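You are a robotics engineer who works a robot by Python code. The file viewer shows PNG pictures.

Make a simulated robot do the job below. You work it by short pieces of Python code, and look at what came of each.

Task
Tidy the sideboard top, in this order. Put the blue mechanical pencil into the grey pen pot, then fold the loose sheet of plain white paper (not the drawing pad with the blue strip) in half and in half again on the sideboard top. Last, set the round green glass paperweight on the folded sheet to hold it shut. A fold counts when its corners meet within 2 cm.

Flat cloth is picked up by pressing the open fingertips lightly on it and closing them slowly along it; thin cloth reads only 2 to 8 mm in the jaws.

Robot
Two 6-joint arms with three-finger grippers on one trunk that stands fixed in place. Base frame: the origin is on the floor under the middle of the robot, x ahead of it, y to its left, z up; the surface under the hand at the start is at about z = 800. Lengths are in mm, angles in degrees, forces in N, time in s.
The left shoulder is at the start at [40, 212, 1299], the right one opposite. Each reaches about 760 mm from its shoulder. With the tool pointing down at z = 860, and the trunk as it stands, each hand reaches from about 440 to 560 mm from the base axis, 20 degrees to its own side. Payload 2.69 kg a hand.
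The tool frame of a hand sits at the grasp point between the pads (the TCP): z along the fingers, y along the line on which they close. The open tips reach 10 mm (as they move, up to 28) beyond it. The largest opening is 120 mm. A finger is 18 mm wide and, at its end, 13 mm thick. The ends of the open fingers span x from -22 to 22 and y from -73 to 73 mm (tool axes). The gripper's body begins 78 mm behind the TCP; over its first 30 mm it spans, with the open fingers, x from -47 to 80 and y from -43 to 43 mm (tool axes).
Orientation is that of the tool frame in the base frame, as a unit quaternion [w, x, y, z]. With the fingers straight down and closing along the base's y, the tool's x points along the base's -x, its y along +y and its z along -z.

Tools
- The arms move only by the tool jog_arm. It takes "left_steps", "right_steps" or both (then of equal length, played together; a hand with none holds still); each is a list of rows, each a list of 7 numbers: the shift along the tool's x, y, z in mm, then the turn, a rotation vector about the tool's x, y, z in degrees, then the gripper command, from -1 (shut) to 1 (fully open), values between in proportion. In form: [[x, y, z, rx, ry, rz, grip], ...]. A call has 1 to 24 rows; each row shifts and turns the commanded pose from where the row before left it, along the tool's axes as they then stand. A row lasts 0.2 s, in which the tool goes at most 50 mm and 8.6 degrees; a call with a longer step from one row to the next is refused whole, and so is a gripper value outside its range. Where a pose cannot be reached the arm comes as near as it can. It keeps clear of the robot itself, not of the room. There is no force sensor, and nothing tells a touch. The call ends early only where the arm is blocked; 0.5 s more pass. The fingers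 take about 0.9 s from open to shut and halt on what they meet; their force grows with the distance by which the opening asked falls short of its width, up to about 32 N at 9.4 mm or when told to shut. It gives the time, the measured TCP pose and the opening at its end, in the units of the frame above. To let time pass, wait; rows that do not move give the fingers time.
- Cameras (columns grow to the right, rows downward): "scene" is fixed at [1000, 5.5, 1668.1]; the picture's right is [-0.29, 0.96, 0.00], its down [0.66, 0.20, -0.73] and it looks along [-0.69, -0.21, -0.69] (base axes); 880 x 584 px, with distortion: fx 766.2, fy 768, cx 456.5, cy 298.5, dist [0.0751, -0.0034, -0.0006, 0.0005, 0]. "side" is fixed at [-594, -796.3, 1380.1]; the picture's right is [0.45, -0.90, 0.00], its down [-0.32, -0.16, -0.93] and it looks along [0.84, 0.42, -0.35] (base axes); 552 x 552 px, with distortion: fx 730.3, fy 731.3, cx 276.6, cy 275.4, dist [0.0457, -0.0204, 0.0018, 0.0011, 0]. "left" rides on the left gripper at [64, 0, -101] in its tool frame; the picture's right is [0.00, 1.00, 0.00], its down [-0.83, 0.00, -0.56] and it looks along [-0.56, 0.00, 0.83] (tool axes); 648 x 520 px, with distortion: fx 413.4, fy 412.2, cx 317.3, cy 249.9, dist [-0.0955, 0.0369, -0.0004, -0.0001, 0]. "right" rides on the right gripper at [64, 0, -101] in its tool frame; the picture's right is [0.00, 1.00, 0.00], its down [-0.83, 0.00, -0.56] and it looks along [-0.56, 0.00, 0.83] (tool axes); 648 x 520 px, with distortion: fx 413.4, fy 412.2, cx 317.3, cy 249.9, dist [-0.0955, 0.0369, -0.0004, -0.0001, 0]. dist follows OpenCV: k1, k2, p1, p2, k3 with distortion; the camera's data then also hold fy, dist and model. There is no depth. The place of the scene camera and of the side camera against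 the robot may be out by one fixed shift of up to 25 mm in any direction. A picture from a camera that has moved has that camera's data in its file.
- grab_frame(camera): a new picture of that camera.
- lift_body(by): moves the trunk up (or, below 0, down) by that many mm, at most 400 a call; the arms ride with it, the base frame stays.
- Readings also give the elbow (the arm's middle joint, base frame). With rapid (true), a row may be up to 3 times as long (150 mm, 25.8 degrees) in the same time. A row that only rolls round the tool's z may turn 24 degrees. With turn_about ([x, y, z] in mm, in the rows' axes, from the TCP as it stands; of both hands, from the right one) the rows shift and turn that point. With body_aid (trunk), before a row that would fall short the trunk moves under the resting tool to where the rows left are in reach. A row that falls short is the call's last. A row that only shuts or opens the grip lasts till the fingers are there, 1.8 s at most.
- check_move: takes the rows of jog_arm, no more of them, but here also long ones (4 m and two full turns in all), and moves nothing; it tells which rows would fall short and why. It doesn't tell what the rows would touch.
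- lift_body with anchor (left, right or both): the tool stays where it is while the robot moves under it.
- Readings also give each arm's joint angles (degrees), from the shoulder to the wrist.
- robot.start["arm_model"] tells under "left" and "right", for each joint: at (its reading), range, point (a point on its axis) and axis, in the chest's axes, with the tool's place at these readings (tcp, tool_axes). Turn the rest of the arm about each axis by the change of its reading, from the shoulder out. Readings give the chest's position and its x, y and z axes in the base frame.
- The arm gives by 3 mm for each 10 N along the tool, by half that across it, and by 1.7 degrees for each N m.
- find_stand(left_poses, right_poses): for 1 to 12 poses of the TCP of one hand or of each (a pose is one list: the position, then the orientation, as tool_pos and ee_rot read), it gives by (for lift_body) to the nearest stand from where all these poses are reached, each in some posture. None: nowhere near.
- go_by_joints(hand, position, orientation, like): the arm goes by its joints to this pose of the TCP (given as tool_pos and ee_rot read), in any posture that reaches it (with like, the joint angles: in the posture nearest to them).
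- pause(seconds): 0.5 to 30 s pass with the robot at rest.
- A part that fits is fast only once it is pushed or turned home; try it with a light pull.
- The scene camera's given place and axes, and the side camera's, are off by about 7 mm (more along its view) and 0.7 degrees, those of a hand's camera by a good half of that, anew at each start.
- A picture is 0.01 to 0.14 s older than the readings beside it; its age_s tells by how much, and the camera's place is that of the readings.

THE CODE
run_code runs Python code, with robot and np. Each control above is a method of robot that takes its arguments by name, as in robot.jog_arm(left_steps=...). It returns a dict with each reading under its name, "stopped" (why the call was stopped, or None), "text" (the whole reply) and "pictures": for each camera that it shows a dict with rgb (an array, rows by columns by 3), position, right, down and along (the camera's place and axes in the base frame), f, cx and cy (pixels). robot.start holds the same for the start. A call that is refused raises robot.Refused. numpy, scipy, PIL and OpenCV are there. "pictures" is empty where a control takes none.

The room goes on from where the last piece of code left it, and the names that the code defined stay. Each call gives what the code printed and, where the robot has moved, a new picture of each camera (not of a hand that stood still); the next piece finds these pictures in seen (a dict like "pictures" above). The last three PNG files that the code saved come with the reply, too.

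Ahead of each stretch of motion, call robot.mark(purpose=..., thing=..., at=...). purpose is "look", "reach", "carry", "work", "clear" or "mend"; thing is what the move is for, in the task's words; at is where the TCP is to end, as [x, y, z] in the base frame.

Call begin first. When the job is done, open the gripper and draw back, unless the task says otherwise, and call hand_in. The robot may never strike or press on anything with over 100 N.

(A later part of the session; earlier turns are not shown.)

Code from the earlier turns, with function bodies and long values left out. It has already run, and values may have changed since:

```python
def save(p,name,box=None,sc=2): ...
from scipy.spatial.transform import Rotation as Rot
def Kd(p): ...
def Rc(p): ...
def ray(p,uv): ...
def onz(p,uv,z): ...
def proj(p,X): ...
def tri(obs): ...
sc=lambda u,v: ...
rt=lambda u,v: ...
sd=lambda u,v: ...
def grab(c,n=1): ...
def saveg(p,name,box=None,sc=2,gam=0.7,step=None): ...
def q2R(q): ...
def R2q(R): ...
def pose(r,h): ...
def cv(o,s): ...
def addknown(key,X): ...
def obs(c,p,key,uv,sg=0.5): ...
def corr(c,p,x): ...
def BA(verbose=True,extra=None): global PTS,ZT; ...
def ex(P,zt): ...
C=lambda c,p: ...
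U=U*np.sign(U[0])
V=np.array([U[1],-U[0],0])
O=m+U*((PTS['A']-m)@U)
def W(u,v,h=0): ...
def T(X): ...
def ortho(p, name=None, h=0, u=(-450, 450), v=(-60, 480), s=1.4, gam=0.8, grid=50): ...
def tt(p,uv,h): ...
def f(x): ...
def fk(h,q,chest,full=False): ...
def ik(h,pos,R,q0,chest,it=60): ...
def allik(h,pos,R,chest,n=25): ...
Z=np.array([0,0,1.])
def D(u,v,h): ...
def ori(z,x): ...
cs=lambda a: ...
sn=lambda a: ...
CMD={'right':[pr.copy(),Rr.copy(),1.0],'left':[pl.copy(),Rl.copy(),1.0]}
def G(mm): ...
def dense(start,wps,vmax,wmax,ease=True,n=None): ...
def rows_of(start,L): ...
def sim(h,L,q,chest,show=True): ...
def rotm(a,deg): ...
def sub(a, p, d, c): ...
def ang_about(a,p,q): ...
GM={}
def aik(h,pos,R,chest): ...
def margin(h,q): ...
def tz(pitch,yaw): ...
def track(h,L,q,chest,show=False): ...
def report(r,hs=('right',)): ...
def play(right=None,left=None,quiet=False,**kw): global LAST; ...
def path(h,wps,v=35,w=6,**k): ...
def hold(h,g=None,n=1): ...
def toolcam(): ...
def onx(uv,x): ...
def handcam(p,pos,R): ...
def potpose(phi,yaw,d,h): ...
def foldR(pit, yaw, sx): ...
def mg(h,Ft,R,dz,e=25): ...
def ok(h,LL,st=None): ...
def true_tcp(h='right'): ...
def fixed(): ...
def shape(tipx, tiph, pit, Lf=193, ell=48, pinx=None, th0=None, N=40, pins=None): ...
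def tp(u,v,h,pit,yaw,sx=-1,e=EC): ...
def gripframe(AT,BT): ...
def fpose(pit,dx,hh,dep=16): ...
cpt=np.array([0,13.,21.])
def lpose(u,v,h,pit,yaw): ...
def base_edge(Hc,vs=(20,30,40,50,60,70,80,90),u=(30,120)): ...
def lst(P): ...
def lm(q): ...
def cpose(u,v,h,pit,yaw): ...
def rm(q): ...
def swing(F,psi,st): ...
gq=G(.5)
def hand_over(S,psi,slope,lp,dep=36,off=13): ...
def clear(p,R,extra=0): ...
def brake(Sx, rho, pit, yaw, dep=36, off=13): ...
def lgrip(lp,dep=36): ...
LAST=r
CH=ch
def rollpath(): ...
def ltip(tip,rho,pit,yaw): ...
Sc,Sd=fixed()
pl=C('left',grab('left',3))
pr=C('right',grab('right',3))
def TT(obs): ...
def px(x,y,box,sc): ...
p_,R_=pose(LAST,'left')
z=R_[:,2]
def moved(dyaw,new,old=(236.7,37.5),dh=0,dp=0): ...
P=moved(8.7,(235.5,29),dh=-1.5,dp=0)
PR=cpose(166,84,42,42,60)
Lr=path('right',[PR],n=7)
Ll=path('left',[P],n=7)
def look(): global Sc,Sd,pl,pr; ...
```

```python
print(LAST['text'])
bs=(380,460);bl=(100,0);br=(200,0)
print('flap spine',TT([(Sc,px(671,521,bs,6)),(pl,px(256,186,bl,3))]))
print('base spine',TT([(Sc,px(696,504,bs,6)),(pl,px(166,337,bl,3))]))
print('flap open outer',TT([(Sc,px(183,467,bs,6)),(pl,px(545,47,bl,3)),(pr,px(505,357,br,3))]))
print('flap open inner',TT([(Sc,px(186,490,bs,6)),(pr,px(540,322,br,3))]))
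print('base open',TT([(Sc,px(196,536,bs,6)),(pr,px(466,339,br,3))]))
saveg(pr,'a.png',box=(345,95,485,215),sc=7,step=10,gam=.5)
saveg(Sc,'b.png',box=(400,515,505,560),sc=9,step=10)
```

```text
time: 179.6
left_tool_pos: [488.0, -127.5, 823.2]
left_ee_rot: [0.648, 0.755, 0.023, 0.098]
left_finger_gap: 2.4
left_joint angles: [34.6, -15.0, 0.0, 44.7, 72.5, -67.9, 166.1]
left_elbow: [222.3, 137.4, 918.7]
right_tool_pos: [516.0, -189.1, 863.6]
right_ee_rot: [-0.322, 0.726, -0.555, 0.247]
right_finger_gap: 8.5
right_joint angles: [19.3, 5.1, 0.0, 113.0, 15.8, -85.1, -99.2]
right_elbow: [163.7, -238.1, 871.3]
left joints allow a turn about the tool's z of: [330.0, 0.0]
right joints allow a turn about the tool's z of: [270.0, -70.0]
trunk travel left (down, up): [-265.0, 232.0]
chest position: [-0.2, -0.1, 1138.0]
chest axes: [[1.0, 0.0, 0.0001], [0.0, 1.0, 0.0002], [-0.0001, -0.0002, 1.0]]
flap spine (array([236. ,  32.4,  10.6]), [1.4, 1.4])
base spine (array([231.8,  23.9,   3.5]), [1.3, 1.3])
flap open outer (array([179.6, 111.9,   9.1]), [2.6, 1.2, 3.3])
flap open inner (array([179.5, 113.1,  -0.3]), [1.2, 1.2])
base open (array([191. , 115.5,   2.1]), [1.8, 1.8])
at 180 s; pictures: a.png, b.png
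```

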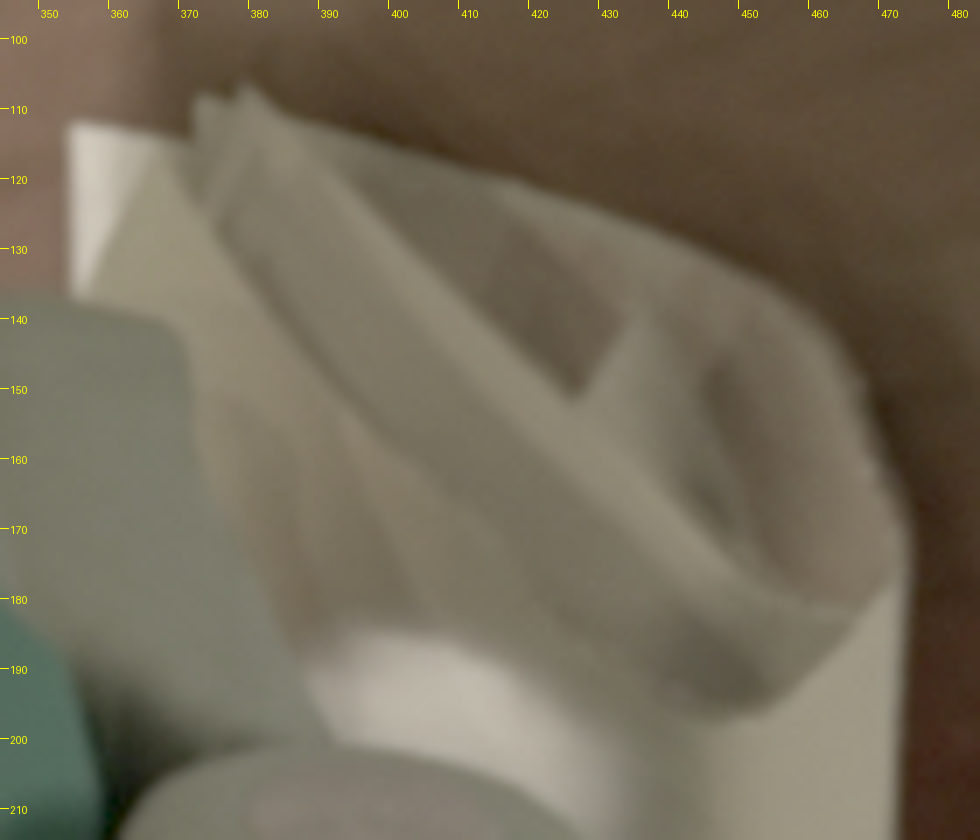

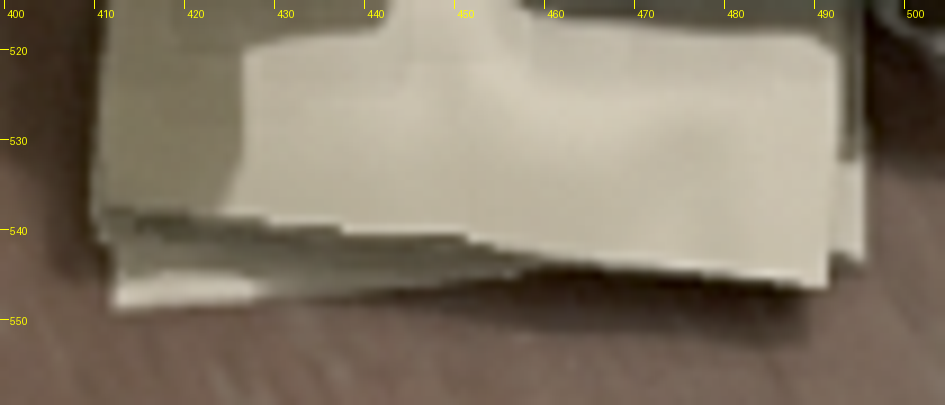

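```python
p_,R_=pose(LAST,'left');CMD['left']=[p_.copy(),R_.copy(),gq]
print(GM['left'][5])
z=R_[:,2];print('tip',T(p_+23*z),'yaw',np.degrees(np.arctan2(z@U,z@V)),'pitch',np.degrees(np.arcsin(-z[2])),'rho',180-np.degrees(np.arcsin(R_[:,0]@Z)))
print(CH)
def lq(P):
    S=aik('left',P[0],P[1],CH)
    if not S: return None
    q0=np.array(LAST['left_joint angles']);q=min(S,key=lambda q:np.abs(q-q0).sum());return q.round(1)
print(lq((p_,R_)))
for tip in [(171,34,22),(175,46,22),(178,46,22),(172,44,22),(180,44,22)]:
    for yaw in (-33,-36):
        P=ltip(tip,172,8,yaw);print(tip,yaw,lq(P))
print('exit')
for tip,pit,yaw in [((198,10,28),8,-36),((198,10,40),20,-40),((180,22,36),28,-40),((180,22,14),28,-40),((180,22,14),22,-36),((180,22,14),28,-34),((170,32,14),28,-38),((170,32,14),22,-38)]:
    P=ltip(tip,178,pit,yaw);print(tip,pit,yaw,lq(P),round(clear(*P),1))
ortho(Sc,'a.png',h=2,u=(90,290),v=(-40,150),s=5,grid=20);
```

```text
[[ -66.  170.]
 [ -23.  147.]
 [   0.    0.]
 [   2.  144.]
 [-164.  164.]
 [-115.  115.]
 [-172.  172.]]
tip [170.8  34.3  22.6] yaw -34.607554421151626 pitch 8.107872198910737 rho 173.21380749771697
[   0.9   -1.1 1137.4]
[ 34.  -15.    0.   45.9  72.2 -68.3 166.7]
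(171, 34, 22) -33 [ 31.9 -15.4   0.   49.1  71.4 -67.2 166.9]
(171, 34, 22) -36 [ 36.  -14.5   0.   42.1  73.5 -69.1 163.5]
(175, 46, 22) -33 [ 36.3 -15.4   0.   41.2  73.7 -65.3 163.3]
(175, 46, 22) -36 [ 41.6 -14.5   0.   31.6  76.6 -67.  158.4]
(178, 46, 22) -33 [ 36.9 -15.1   0.   40.2  74.2 -65.3 162.8]
(178, 46, 22) -36 [ 42.5 -14.2   0.   30.   77.2 -67.  157.6]
(172, 44, 22) -33 [ 35.  -15.7   0.   43.4  72.8 -65.6 164.3]
(172, 44, 22) -36 [ 39.9 -14.8   0.   34.8  75.5 -67.4 160. ]
(180, 44, 22) -33 [ 36.7 -14.8   0.   40.8  74.2 -65.7 163.1]
(180, 44, 22) -36 [ 42.1 -13.9   0.   30.9  77.1 -67.4 158. ]
exit
(198, 10, 28) 8 -36 [  34.   -10.6    0.    48.8 -105.2   73.4   -6.6] 13.8
(198, 10, 40) 20 -40 [  37.3  -12.5    0.    57.1 -121.2   80.8    6.8] 26.5
(180, 22, 36) 28 -40 [  38.1  -17.6    0.    60.3   45.9  -82.6 -167.1] 23.3
(180, 22, 14) 28 -40 [  38.1  -16.9    0.    55.3   47.1  -79.4 -171.1] 1.3
(180, 22, 14) 22 -36 [  33.3  -16.2    0.    58.7 -127.2   75.1    7.4] 0.7
(180, 22, 14) 28 -34 [  32.2  -18.7    0.    65.    42.9  -77.6 -165.5] 1.3
(170, 32, 14) 28 -38 [  36.8  -19.1    0.    56.6   44.6  -77.1 -169.4] 1.3
(170, 32, 14) 22 -38 [  36.2  -17.2    0.    52.9 -126.8   74.2    5. ] 0.7
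at 180 s; pictures: a.png
```

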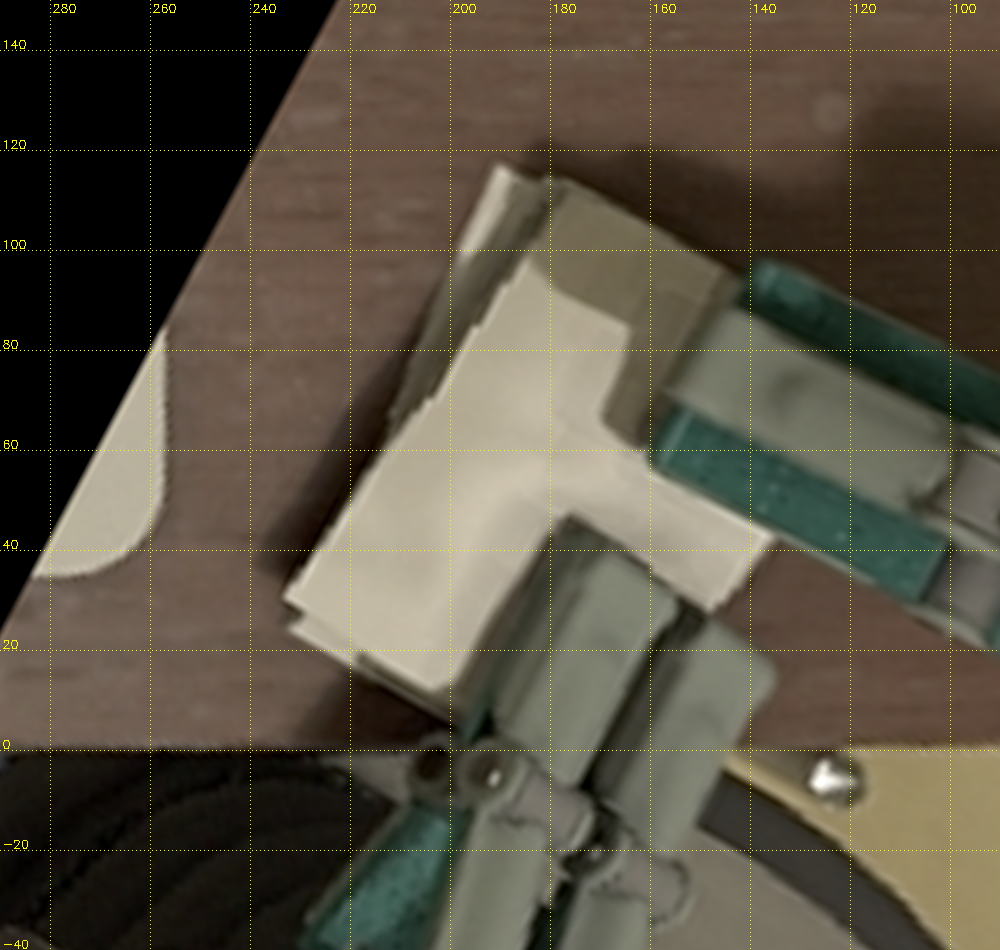

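```python
P=ltip((175,50,21.5),172.5,8,-34);print(lq(P),clear(*P))
PR=cpose(177,110,28,42,56)
Lr=path('right',[PR],n=6);Ll=path('left',[P],n=6)
print(ok('left',Ll),ok('right',Lr))
robot.mark(purpose='work',thing='loose sheet of plain white paper',at=[float(a) for a in P[0]])
play(right=Lr,left=Ll)
look()
saveg(Sc,'a.png',box=(380,470,540,580),sc=6,step=20)
saveg(pl,'b.png',box=(100,0,420,330),sc=3,step=20);saveg(pr,'c.png',box=(200,0,520,300),sc=3,step=20,gam=.55)
```

```text
[ 39.5 -15.2   0.   35.2  75.5 -65.1 160.7] 5.008482777448385
(True, 'every row is in reach') (True, 'every row is in reach')
right t 184.1 uvh [169.9 105.2  52.5] err(uvh) [-0.6 -0.4  0.3] rot err [-0.2  0.2  0.2] gap 8.5 q [21.7, 4.4, 0.0, 105.5, 12.3, -79.9, -98.0] stopped None
left t 184.1 uvh [187.5  30.3  23.8] err(uvh) [-0.2 -0.8 -0.9] rot err [-0.2  0.1 -0.1] gap 1.3 q [40.6, -15.1, 0.0, 32.4, 76.8, -64.8, 158.9] stopped None
at 184 s; pictures: scene, right, left, side, a.png, b.png, c.png
```

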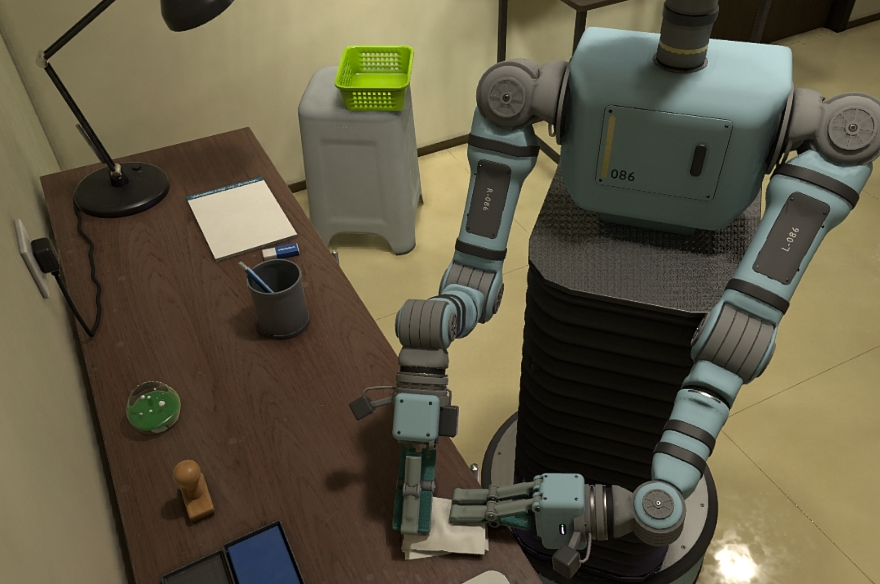

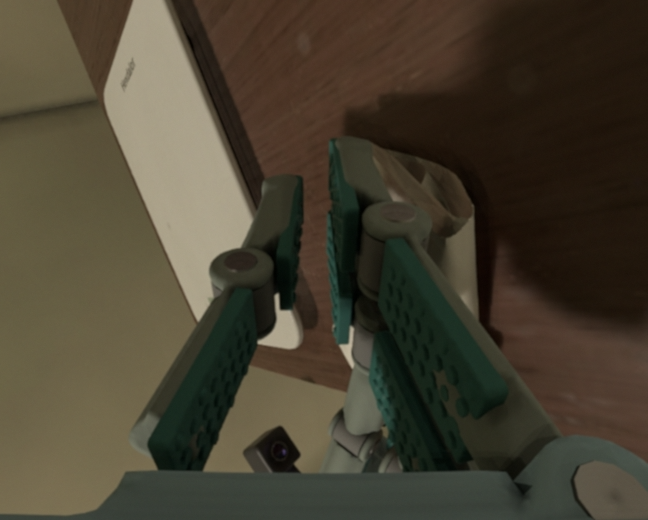

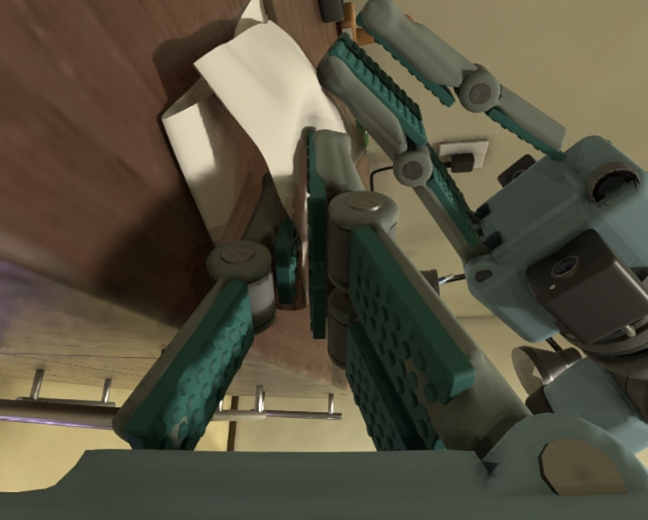

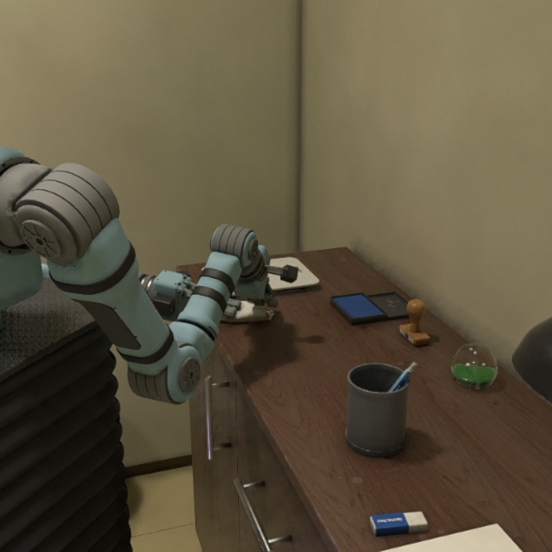

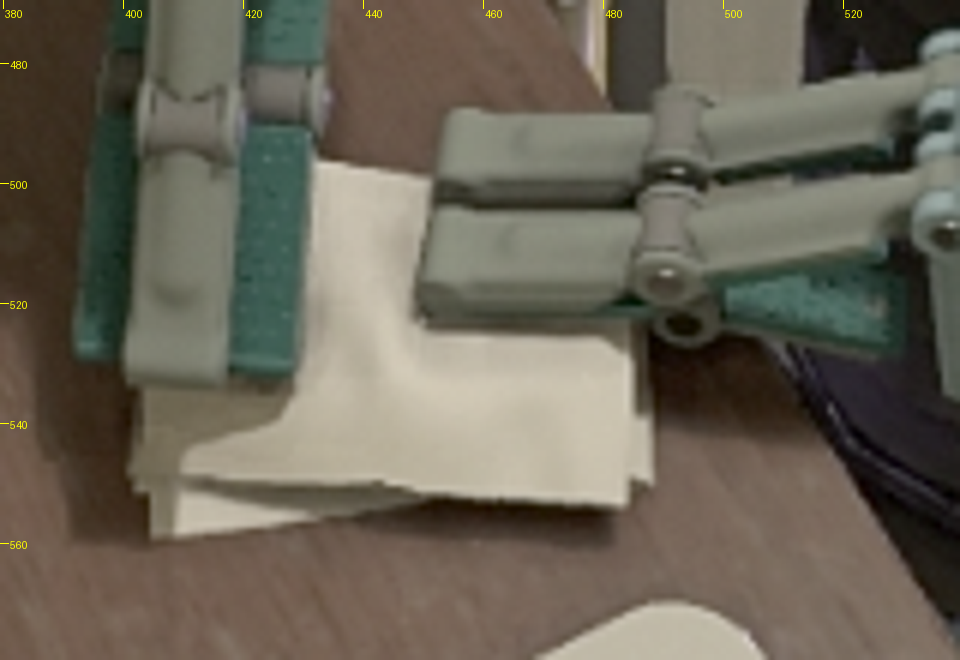

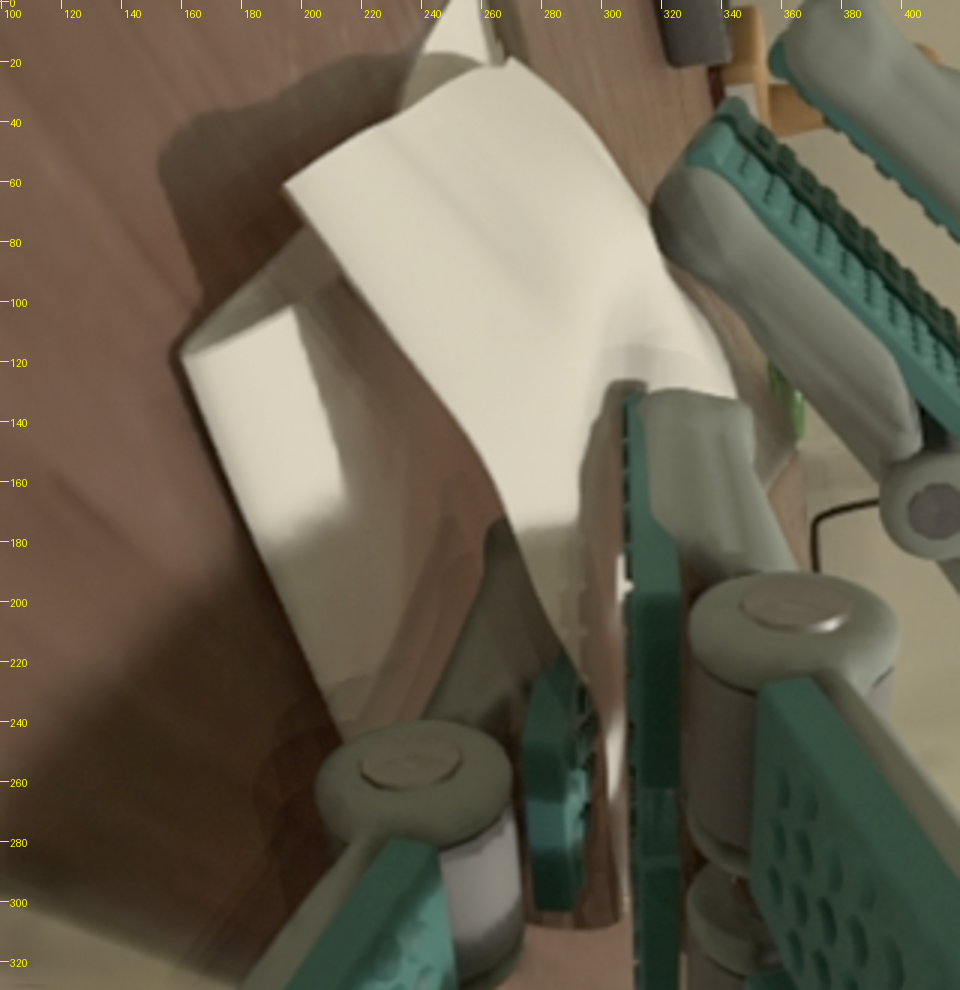

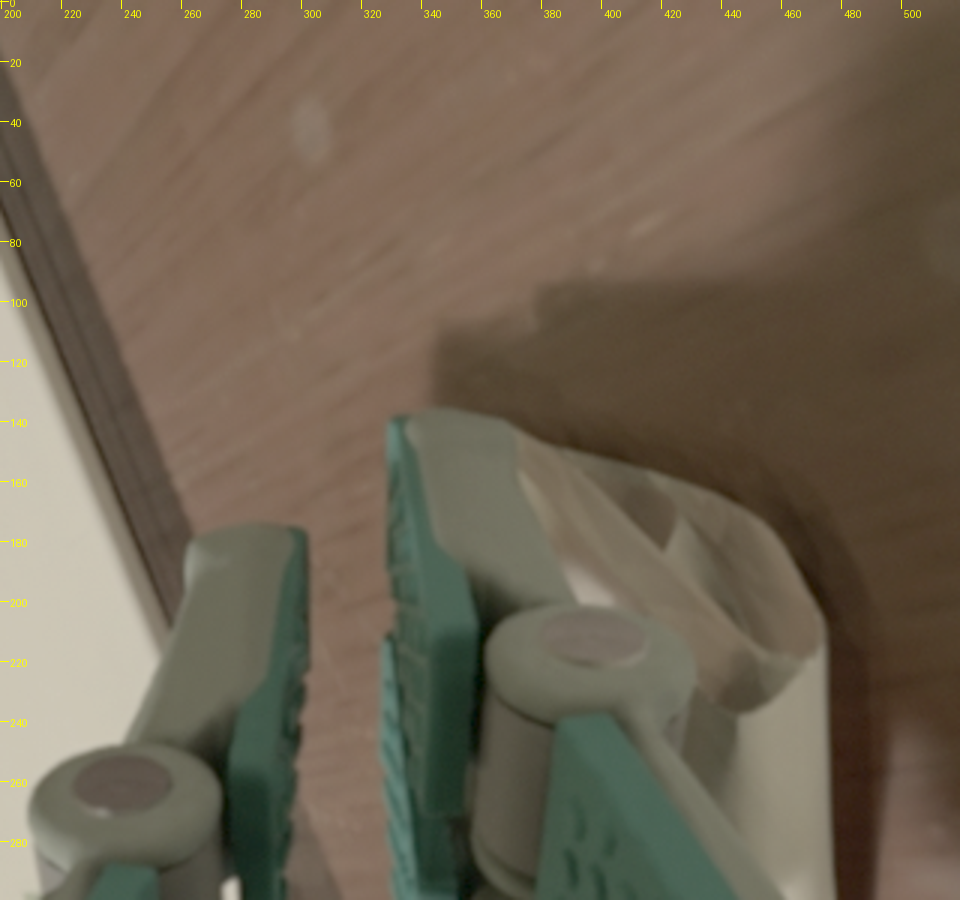

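```python
bs=(380,470);bl=(100,0);br=(200,0)
print('flap spine',TT([(Sc,px(628,507,bs,6)),(pl,px(284,185,bl,3))]))
print('base spine',TT([(Sc,px(654,486,bs,6)),(pl,px(180,356,bl,3))]))
print('flap open outer',TT([(Sc,px(128,473,bs,6)),(pl,px(510,58,bl,3))]))
print('flap open inner',tt(Sc,px(133,491,bs,6),5))
print('base open',tt(Sc,px(150,540,bs,6),3))
ortho(Sc,'a.png',h=4,u=(100,290),v=(-20,160),s=5,grid=20,gam=.6);
saveg(pl,'b.png',box=(220,0,330,90),sc=8,step=10,gam=.8)
```

```text
flap spine (array([240.8,  45. ,  11.6]), [1.6, 1.6])
base spine (array([235.8,  35.9,   3.4]), [1.2, 1.2])
flap open outer (array([183.1, 128.9,   2.8]), [0.8, 0.8])
flap open inner [189.2 130.4   5. ]
base open [199.3 131.5   3. ]
at 184 s; pictures: a.png, b.png
```

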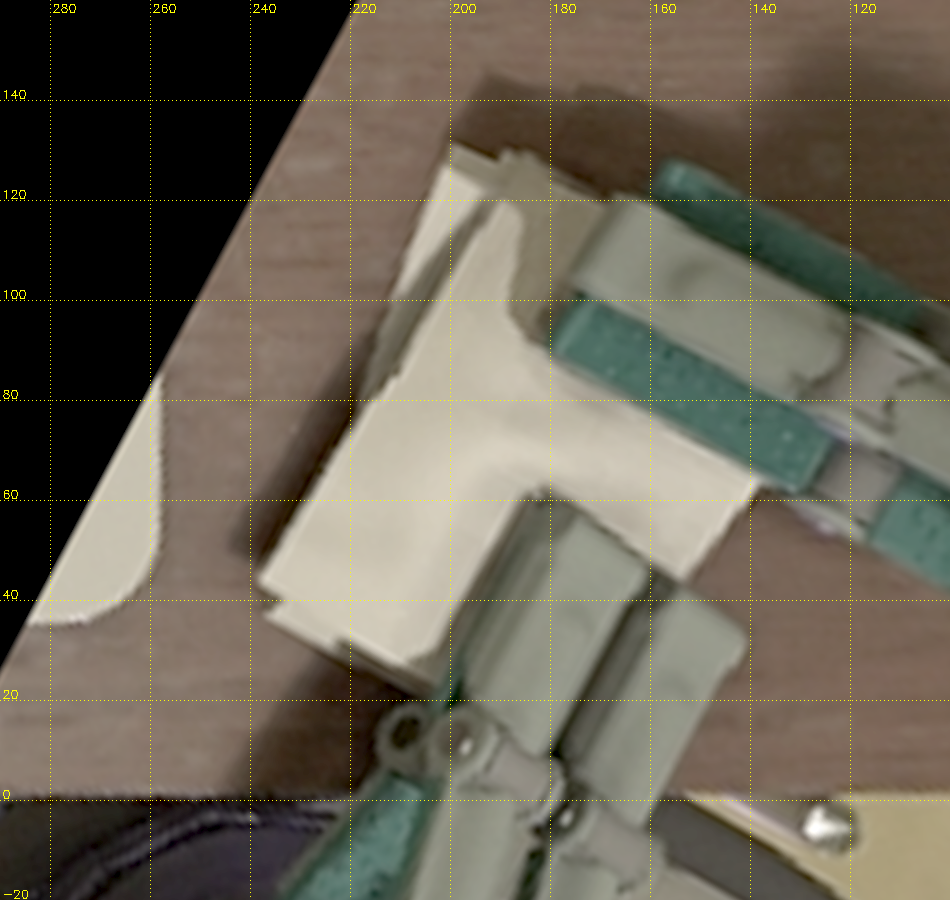

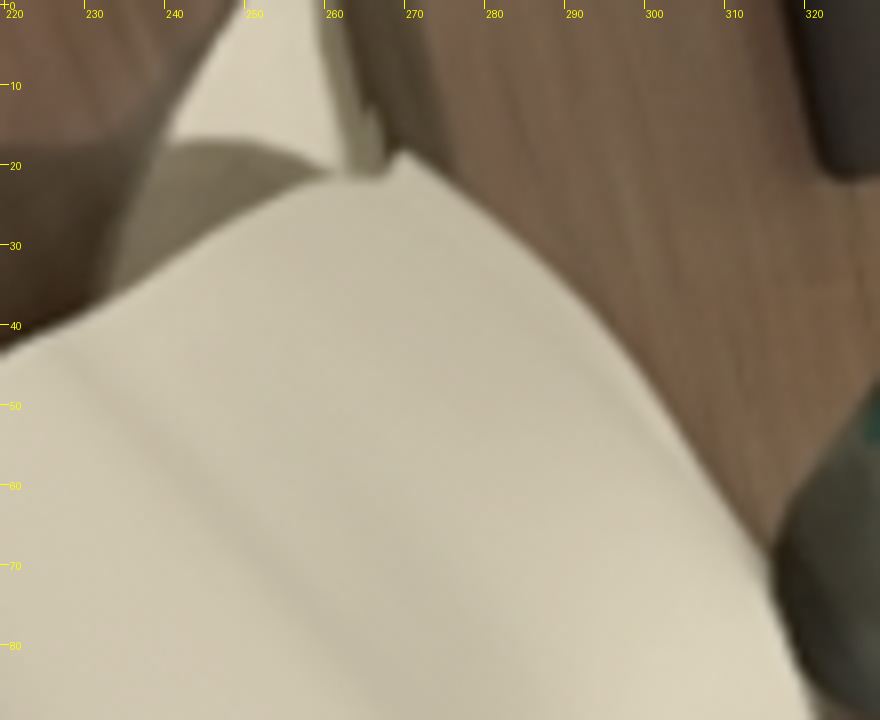

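```python
PR=cpose(178,110.5,4.5,42,56)
robot.mark(purpose='work',thing='loose sheet of plain white paper',at=[float(a) for a in PR[0]])
play(right=path('right',[PR],n=6))
look()
saveg(Sc,'a.png',box=(380,470,540,580),sc=6,step=20)
saveg(pl,'b.png',box=(100,0,420,330),sc=3,step=20);saveg(pr,'c.png',box=(250,60,570,360),sc=3,step=20,gam=.55)
```

```text
right t 185.9 uvh [171.8 105.5  30.9] err(uvh) [ 0.3 -0.6  2.2] rot err [-0.1 -0.   0.3] gap 7.7 q [20.1, 4.2, 0.0, 102.2, 12.3, -74.9, -99.0] stopped None
at 186 s; pictures: scene, right, side, a.png, b.png, c.png
```

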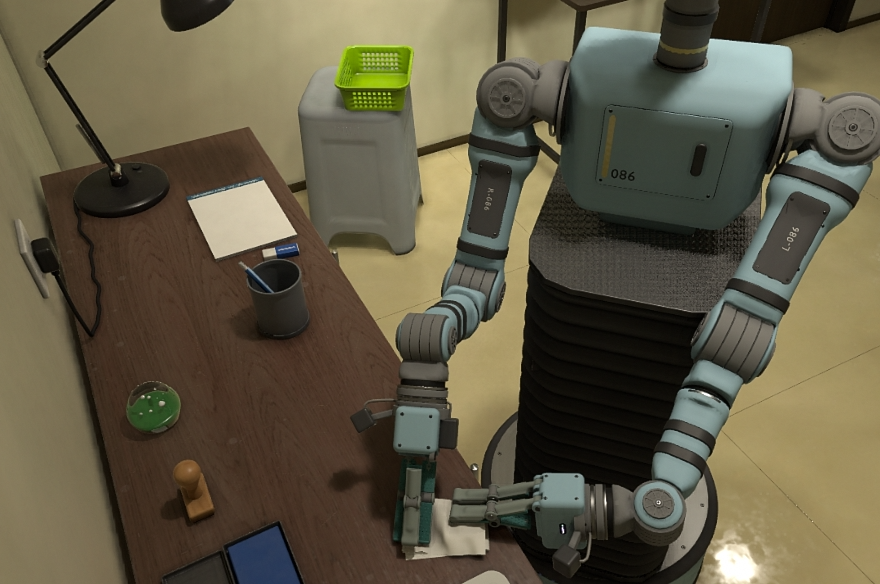

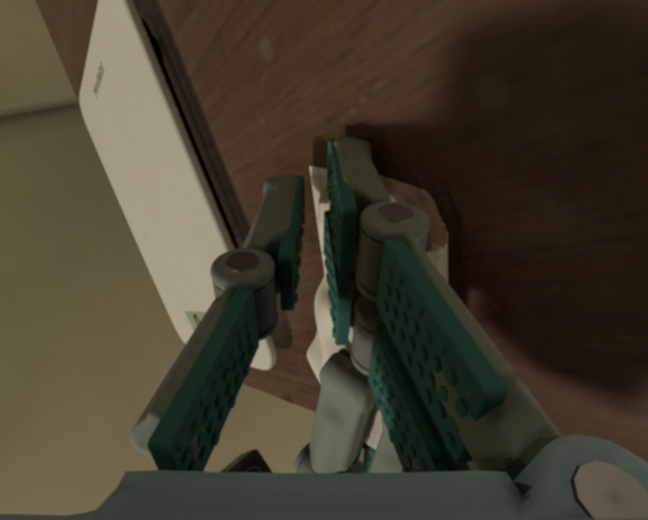

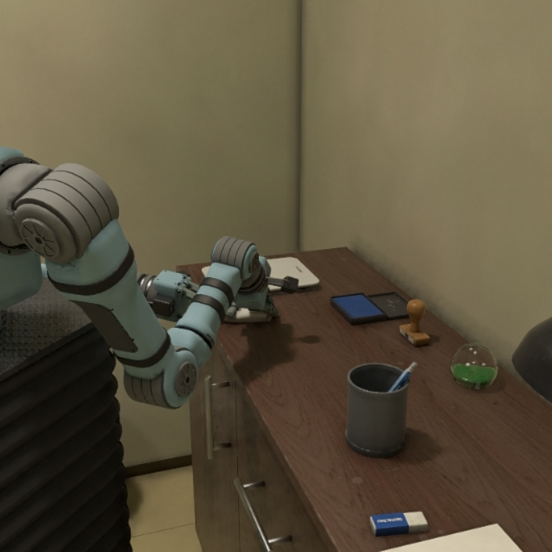

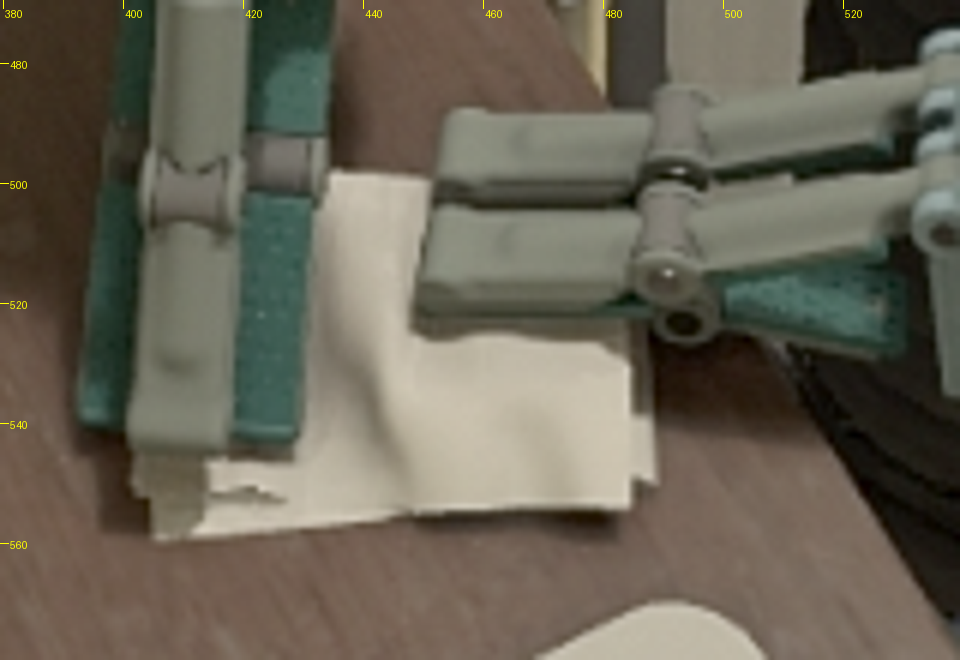

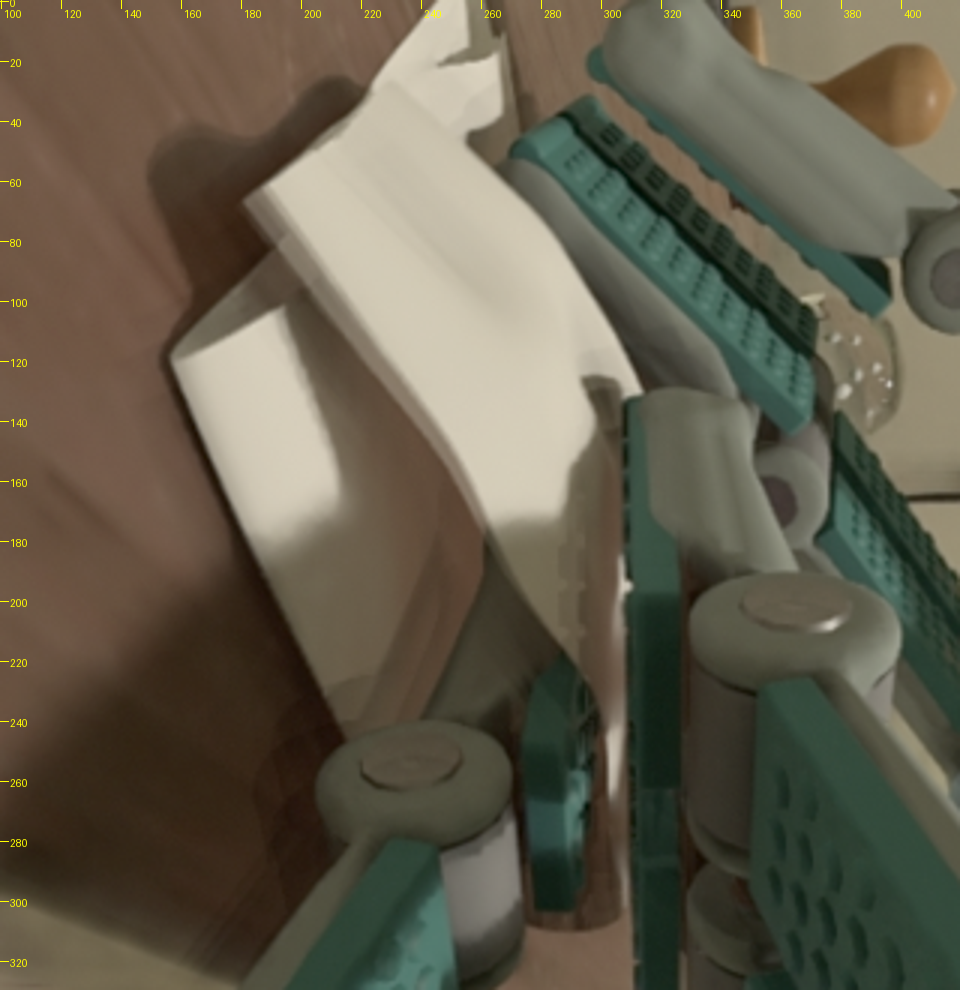

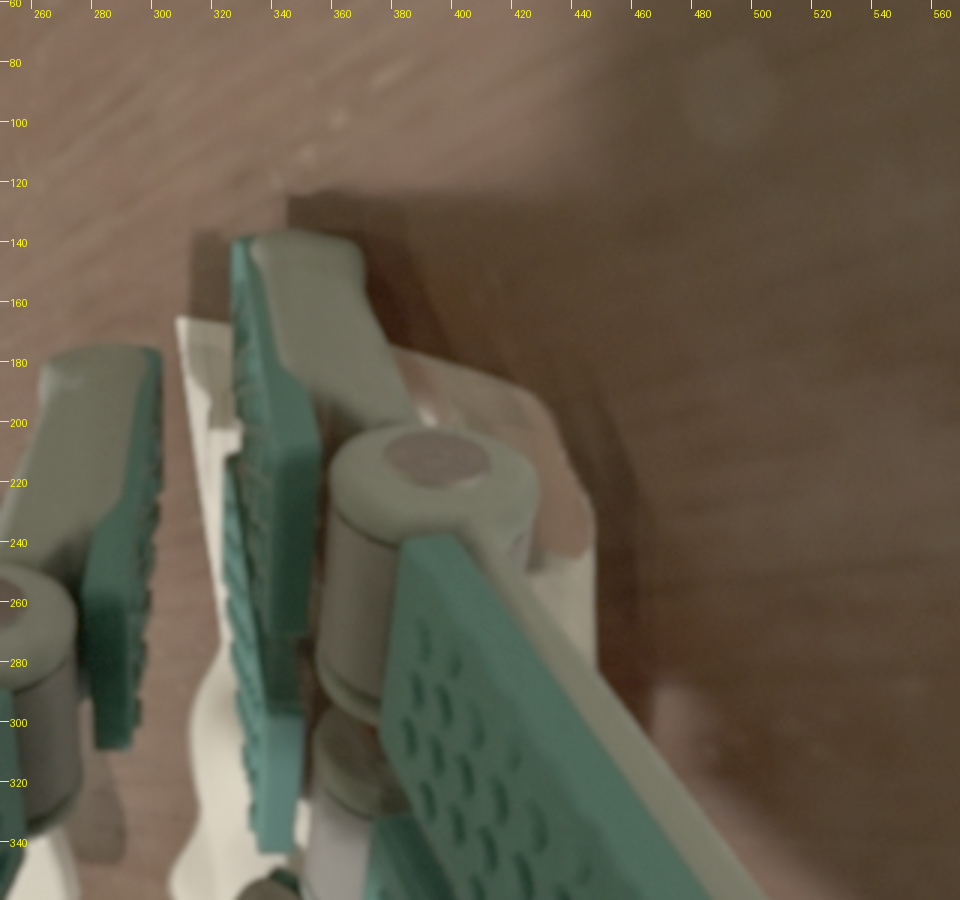

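```python
ortho(Sc,'a.png',h=5,u=(100,290),v=(-20,160),s=5,grid=20,gam=.6);
print(cpt)
def lq(P,q0=None):
    S=aik('left',P[0],P[1],CH)
    S=[q for q in S if q[5]<0]
    return S[0].round(1) if S else None
for pit in (16,20,25):
  for yaw in (-34,-38,-42,-46):
    print(pit,yaw,lq(lpose(180,23,4,pit,yaw)),lq(lpose(180,23,34,pit,yaw)),lq(lpose(165,48,4,pit,yaw)))
for tip,rho,pit,yaw in [((186,34,26),171,8,-34),((200,13,31),166,9,-35),((202,8,42),160,14,-38),((202,8,42),0,14,-38)]:
    P=ltip(tip,rho,pit,yaw);print(tip,lq(P),round(clear(*P,extra=4),1))
```

```text
[ 0. 13. 21.]
16 -34 [ 31.8 -15.8   0.   56.   60.1 -70.8   4.4] [ 31.2 -16.8   0.   63.9  57.1 -74.3  11.2] [ 35.8 -18.5   0.   47.5  59.8 -66.2   1.5]
16 -38 [ 36.4 -14.6   0.   48.2  62.8 -72.8   0.3] [ 35.3 -15.6   0.   57.2  59.9 -76.3   7.7] [ 41.5 -17.2   0.   37.5  63.5 -67.6  -3.8]
16 -42 [ 42.2 -13.7   0.   37.7  65.6 -74.2  -5.2] [ 40.  -14.5   0.   49.   62.6 -78.    3.4] [ 52.8 -16.    0.   15.4  70.5 -66.7 -15.7]
16 -46 None [ 45.9 -13.7   0.   38.   65.1 -79.2  -2.4] None
20 -34 [ 31.9 -16.9   0.   59.1  53.9 -72.4   9. ] [ 31.8 -18.    0.   66.2  51.3 -76.3  15. ] [ 35.8 -19.6   0.   50.9  53.2 -67.7   6.7]
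20 -38 [ 36.2 -15.8   0.   52.   56.7 -74.2   5.1] [ 35.7 -16.7   0.   59.9  54.3 -78.   11.6] [ 40.9 -18.4   0.   42.1  56.8 -68.9   1.9]
20 -42 [ 41.3 -14.8   0.   42.9  59.4 -75.5   0.2] [ 40.  -15.6   0.   52.3  57.  -79.5   7.5] [ 48.  -17.2   0.   28.8  61.2 -69.   -5.2]
20 -46 [ 48.5 -13.9   0.   29.1  62.7 -75.6  -7. ] [ 45.3 -14.7   0.   42.7  59.6 -80.5   2.4] None
25 -34 [ 32.6 -18.6   0.   61.8  46.5 -74.8  13.8] [ 32.9 -19.6   0.   68.1  44.4 -79.1  19. ] [ 36.3 -21.2   0.   53.7  45.5 -69.8  12.1]
25 -38 [ 36.5 -17.3   0.   55.3  49.4 -76.2  10.1] [ 36.5 -18.3   0.   62.2  47.5 -80.5  15.7] [ 40.9 -19.9   0.   46.   49.  -70.8   7.8]
25 -42 [ 41.1 -16.3   0.   47.4  52.2 -77.3   5.6] [ 40.6 -17.2   0.   55.3  50.3 -81.6  11.8] [ 46.8 -18.7   0.   35.3  52.9 -70.9   2.1]
25 -46 [ 46.9 -15.4   0.   36.7  55.  -77.5  -0.1] [ 45.2 -16.2   0.   46.8  52.9 -82.3   7.2] None
(186, 34, 26) [ 35.8 -13.5   0.   44.1  73.9 -68.4 164.2] 6.8
(200, 13, 31) [ 33.4 -11.    0.   51.5  72.8 -72.7 164. ] 11.4
(202, 8, 42) [ 35.2 -11.    0.   56.   66.3 -77.8 164.9] 22.3
(202, 8, 42) [ 35.2 -11.    0.   56.   66.3 -77.7   4.9] 24.5
at 186 s; pictures: a.png
```

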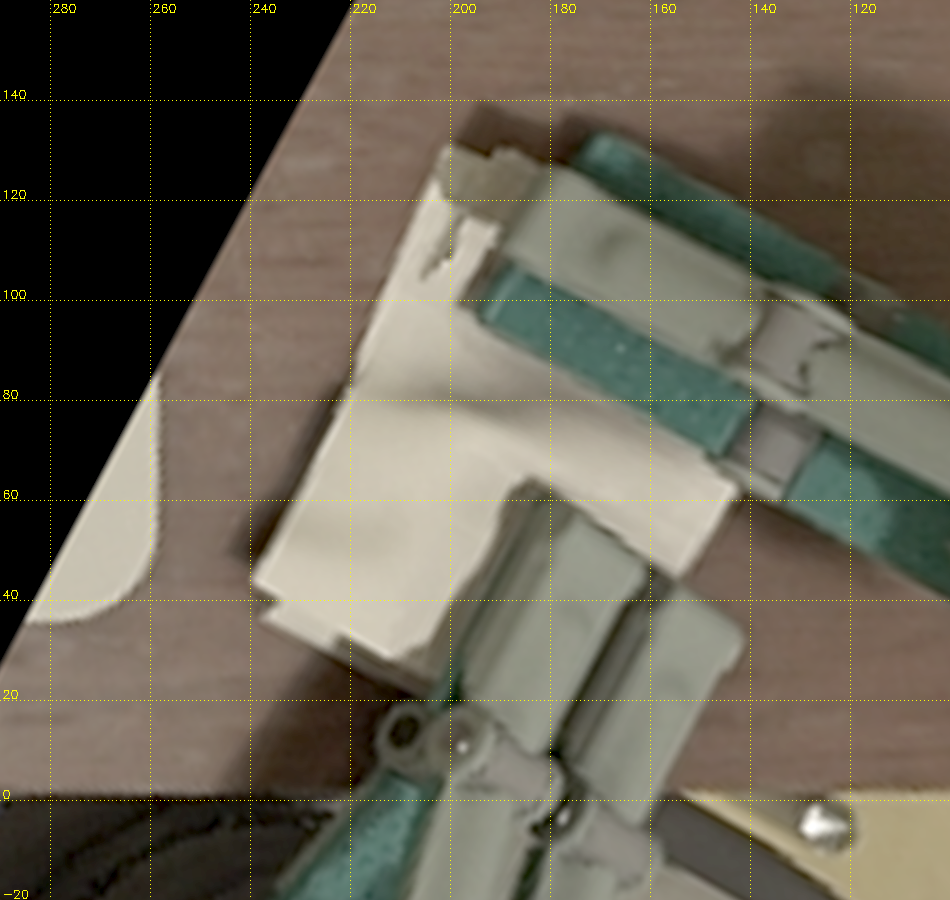

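```python
g9=G(9)
A=ltip((175.5,49,24),172,8,-34)
L=[(A[0],A[1],g9)]*2
L+=dense(L[-1],[(*ltip((187,32.5,27),170,8,-34),g9),(*ltip((200,13,31),166,9,-35),g9),(*ltip((202,7,42),160,15,-39),g9)],14,5)
for r_ in np.linspace(160,0,8)[1:]: L.append((*ltip((202,7,42),r_,15,-39),g9))
print(len(L),ok('left',L))
if ok('left',L)[0]:
    robot.mark(purpose='clear',thing='loose sheet of plain white paper',at=[float(a) for a in L[-1][0]])
    play(left=L)
    look()
    saveg(Sc,'a.png',box=(380,470,540,580),sc=6,step=20)
    saveg(pl,'b.png',sc=1.6,step=50);saveg(Sd,'c.png',box=(170,250,320,350),sc=6,step=20)
```

```text
16 (True, 'every row is in reach')
left t 192.5 uvh [216.1 -11.   46.7] err(uvh) [ 0.2 -0.7 -1.3] rot err [-0.  -0.4 -0. ] gap 8.4 q [36.1, -11.0, 0.0, 55.0, 65.5, -78.5, 4.6] stopped None
at 192 s; pictures: scene, left, side, a.png, b.png, c.png
```

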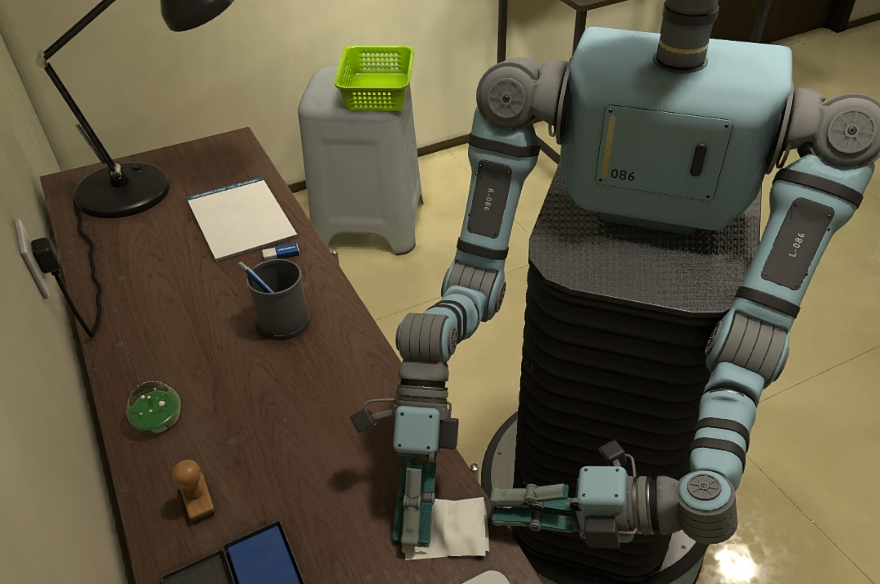

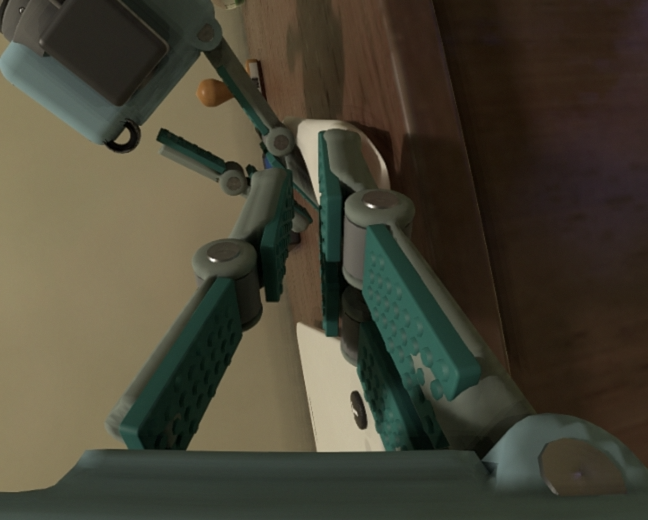

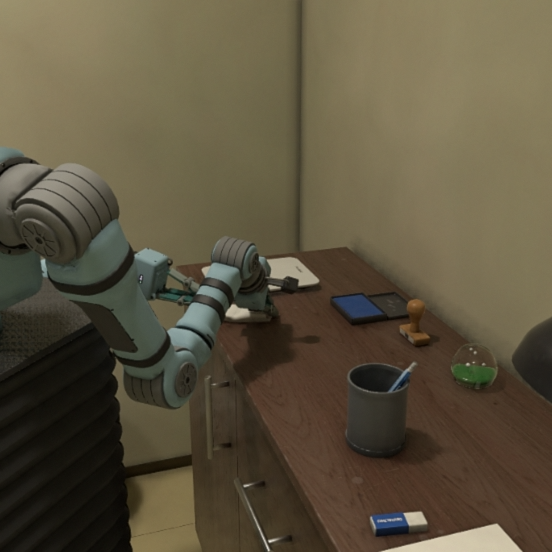

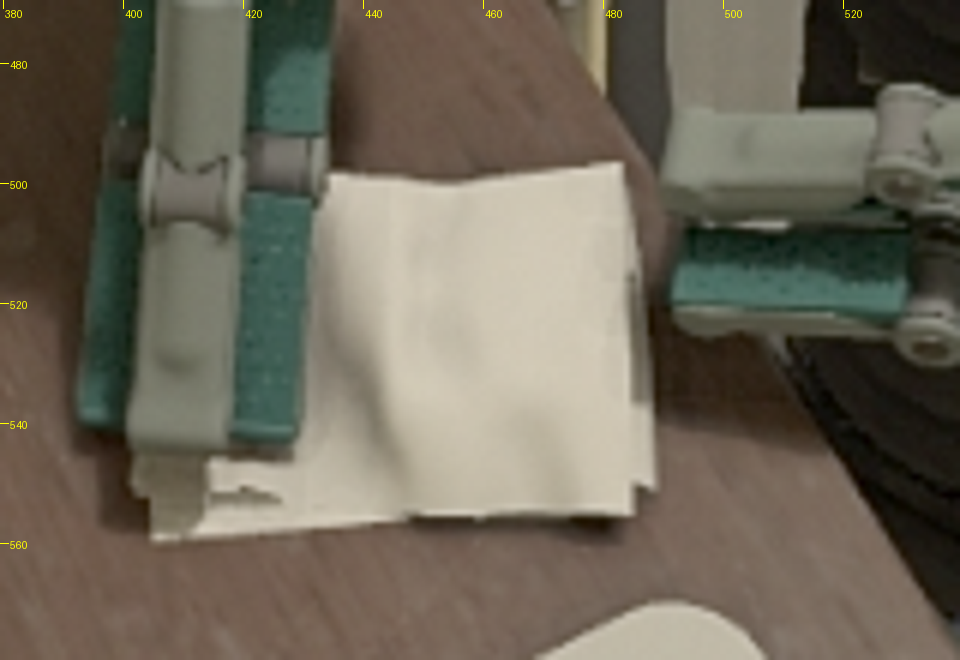

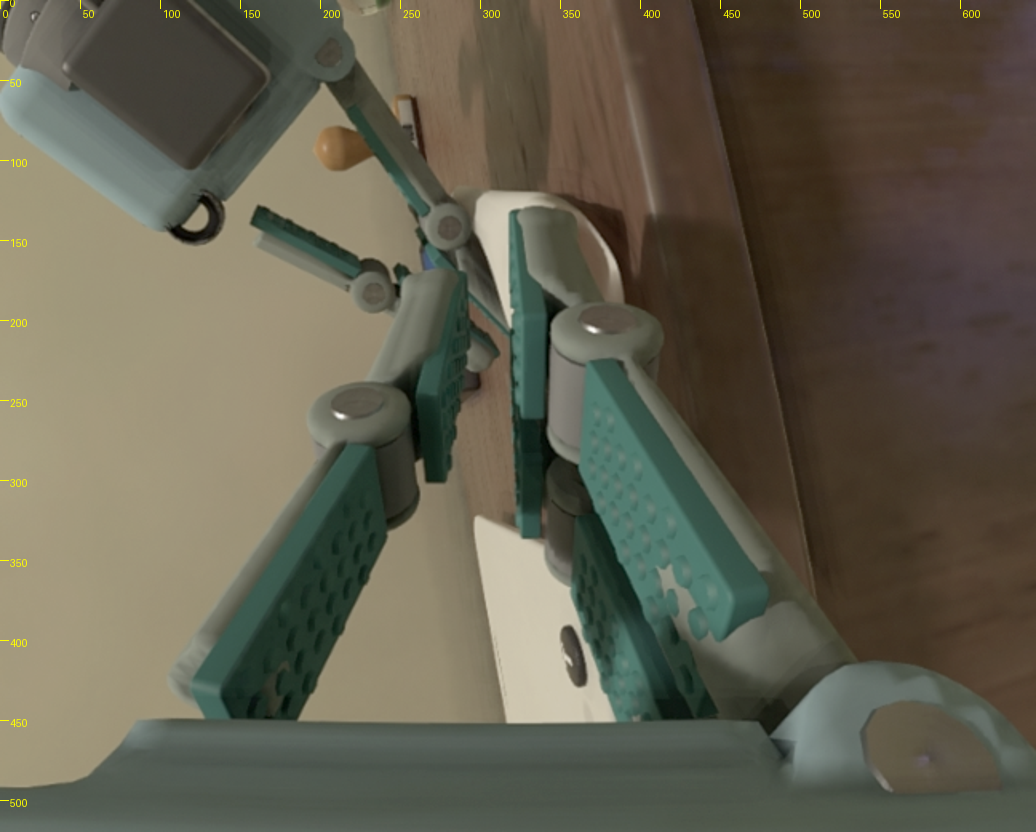

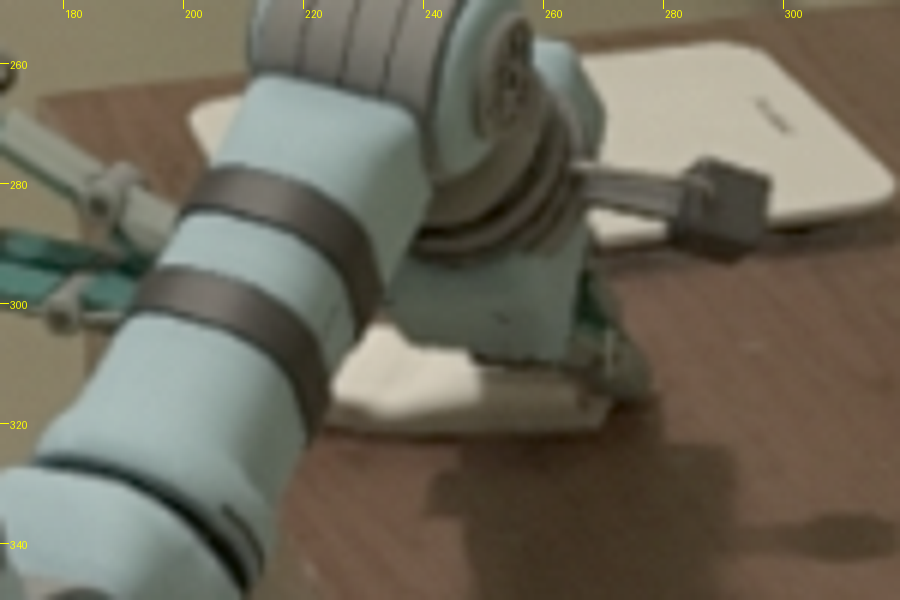

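```python
print('fold spine end',TT([(Sc,px(622,163,bs,6)),(pl,px(545,193,(0,0),1.6))]))
for h in (10,15,20): print(h,tt(Sc,px(622,163,bs,6),h),tt(Sc,px(450,184,bs,6),h),tt(Sc,px(330,173,bs,6),h))
print('corners',tt(Sc,px(634,515,bs,6),9),tt(Sc,px(656,490,bs,6),3),tt(Sc,px(151,541,bs,6),3),tt(Sc,px(134,494,bs,6),5))
ortho(Sc,'a.png',h=12,u=(100,290),v=(-20,160),s=5,grid=20,gam=.8);
saveg(pl,'b.png',box=(260,90,420,230),sc=6,step=10,gam=.8)
for uv in [(181,24),(178,26)]:
  L=path('left',[(*lpose(uv[0]+5,uv[1]-6,33,19,-41),-1),(*lpose(*uv,20,20,-41),-1),(*lpose(*uv,3,20,-41),-1)],v=10);print(len(L),ok('left',L),clear(*L[-1][:2]))
```

```text
fold spine end (array([175.1,  10.5,  20.4]), [3.1, 3.1])
10 [172.8   8.1  10. ] [160.   42.8  10. ] [145.6  64.   10. ]
15 [175.6   9.7  15. ] [162.9  44.2  15. ] [148.6  65.4  15. ]
20 [178.3  11.3  20. ] [165.7  45.6  20. ] [151.5  66.7  20. ]
corners [243.2  44.9   9. ] [237.8  36.6   3. ] [199.6 131.4   3. ] [189.9 130.5   5. ]
8 (True, 'every row is in reach') 1.3762670924749045
8 (True, 'every row is in reach') 1.3762670924749045
at 192 s; pictures: scene, side, a.png, b.png
```

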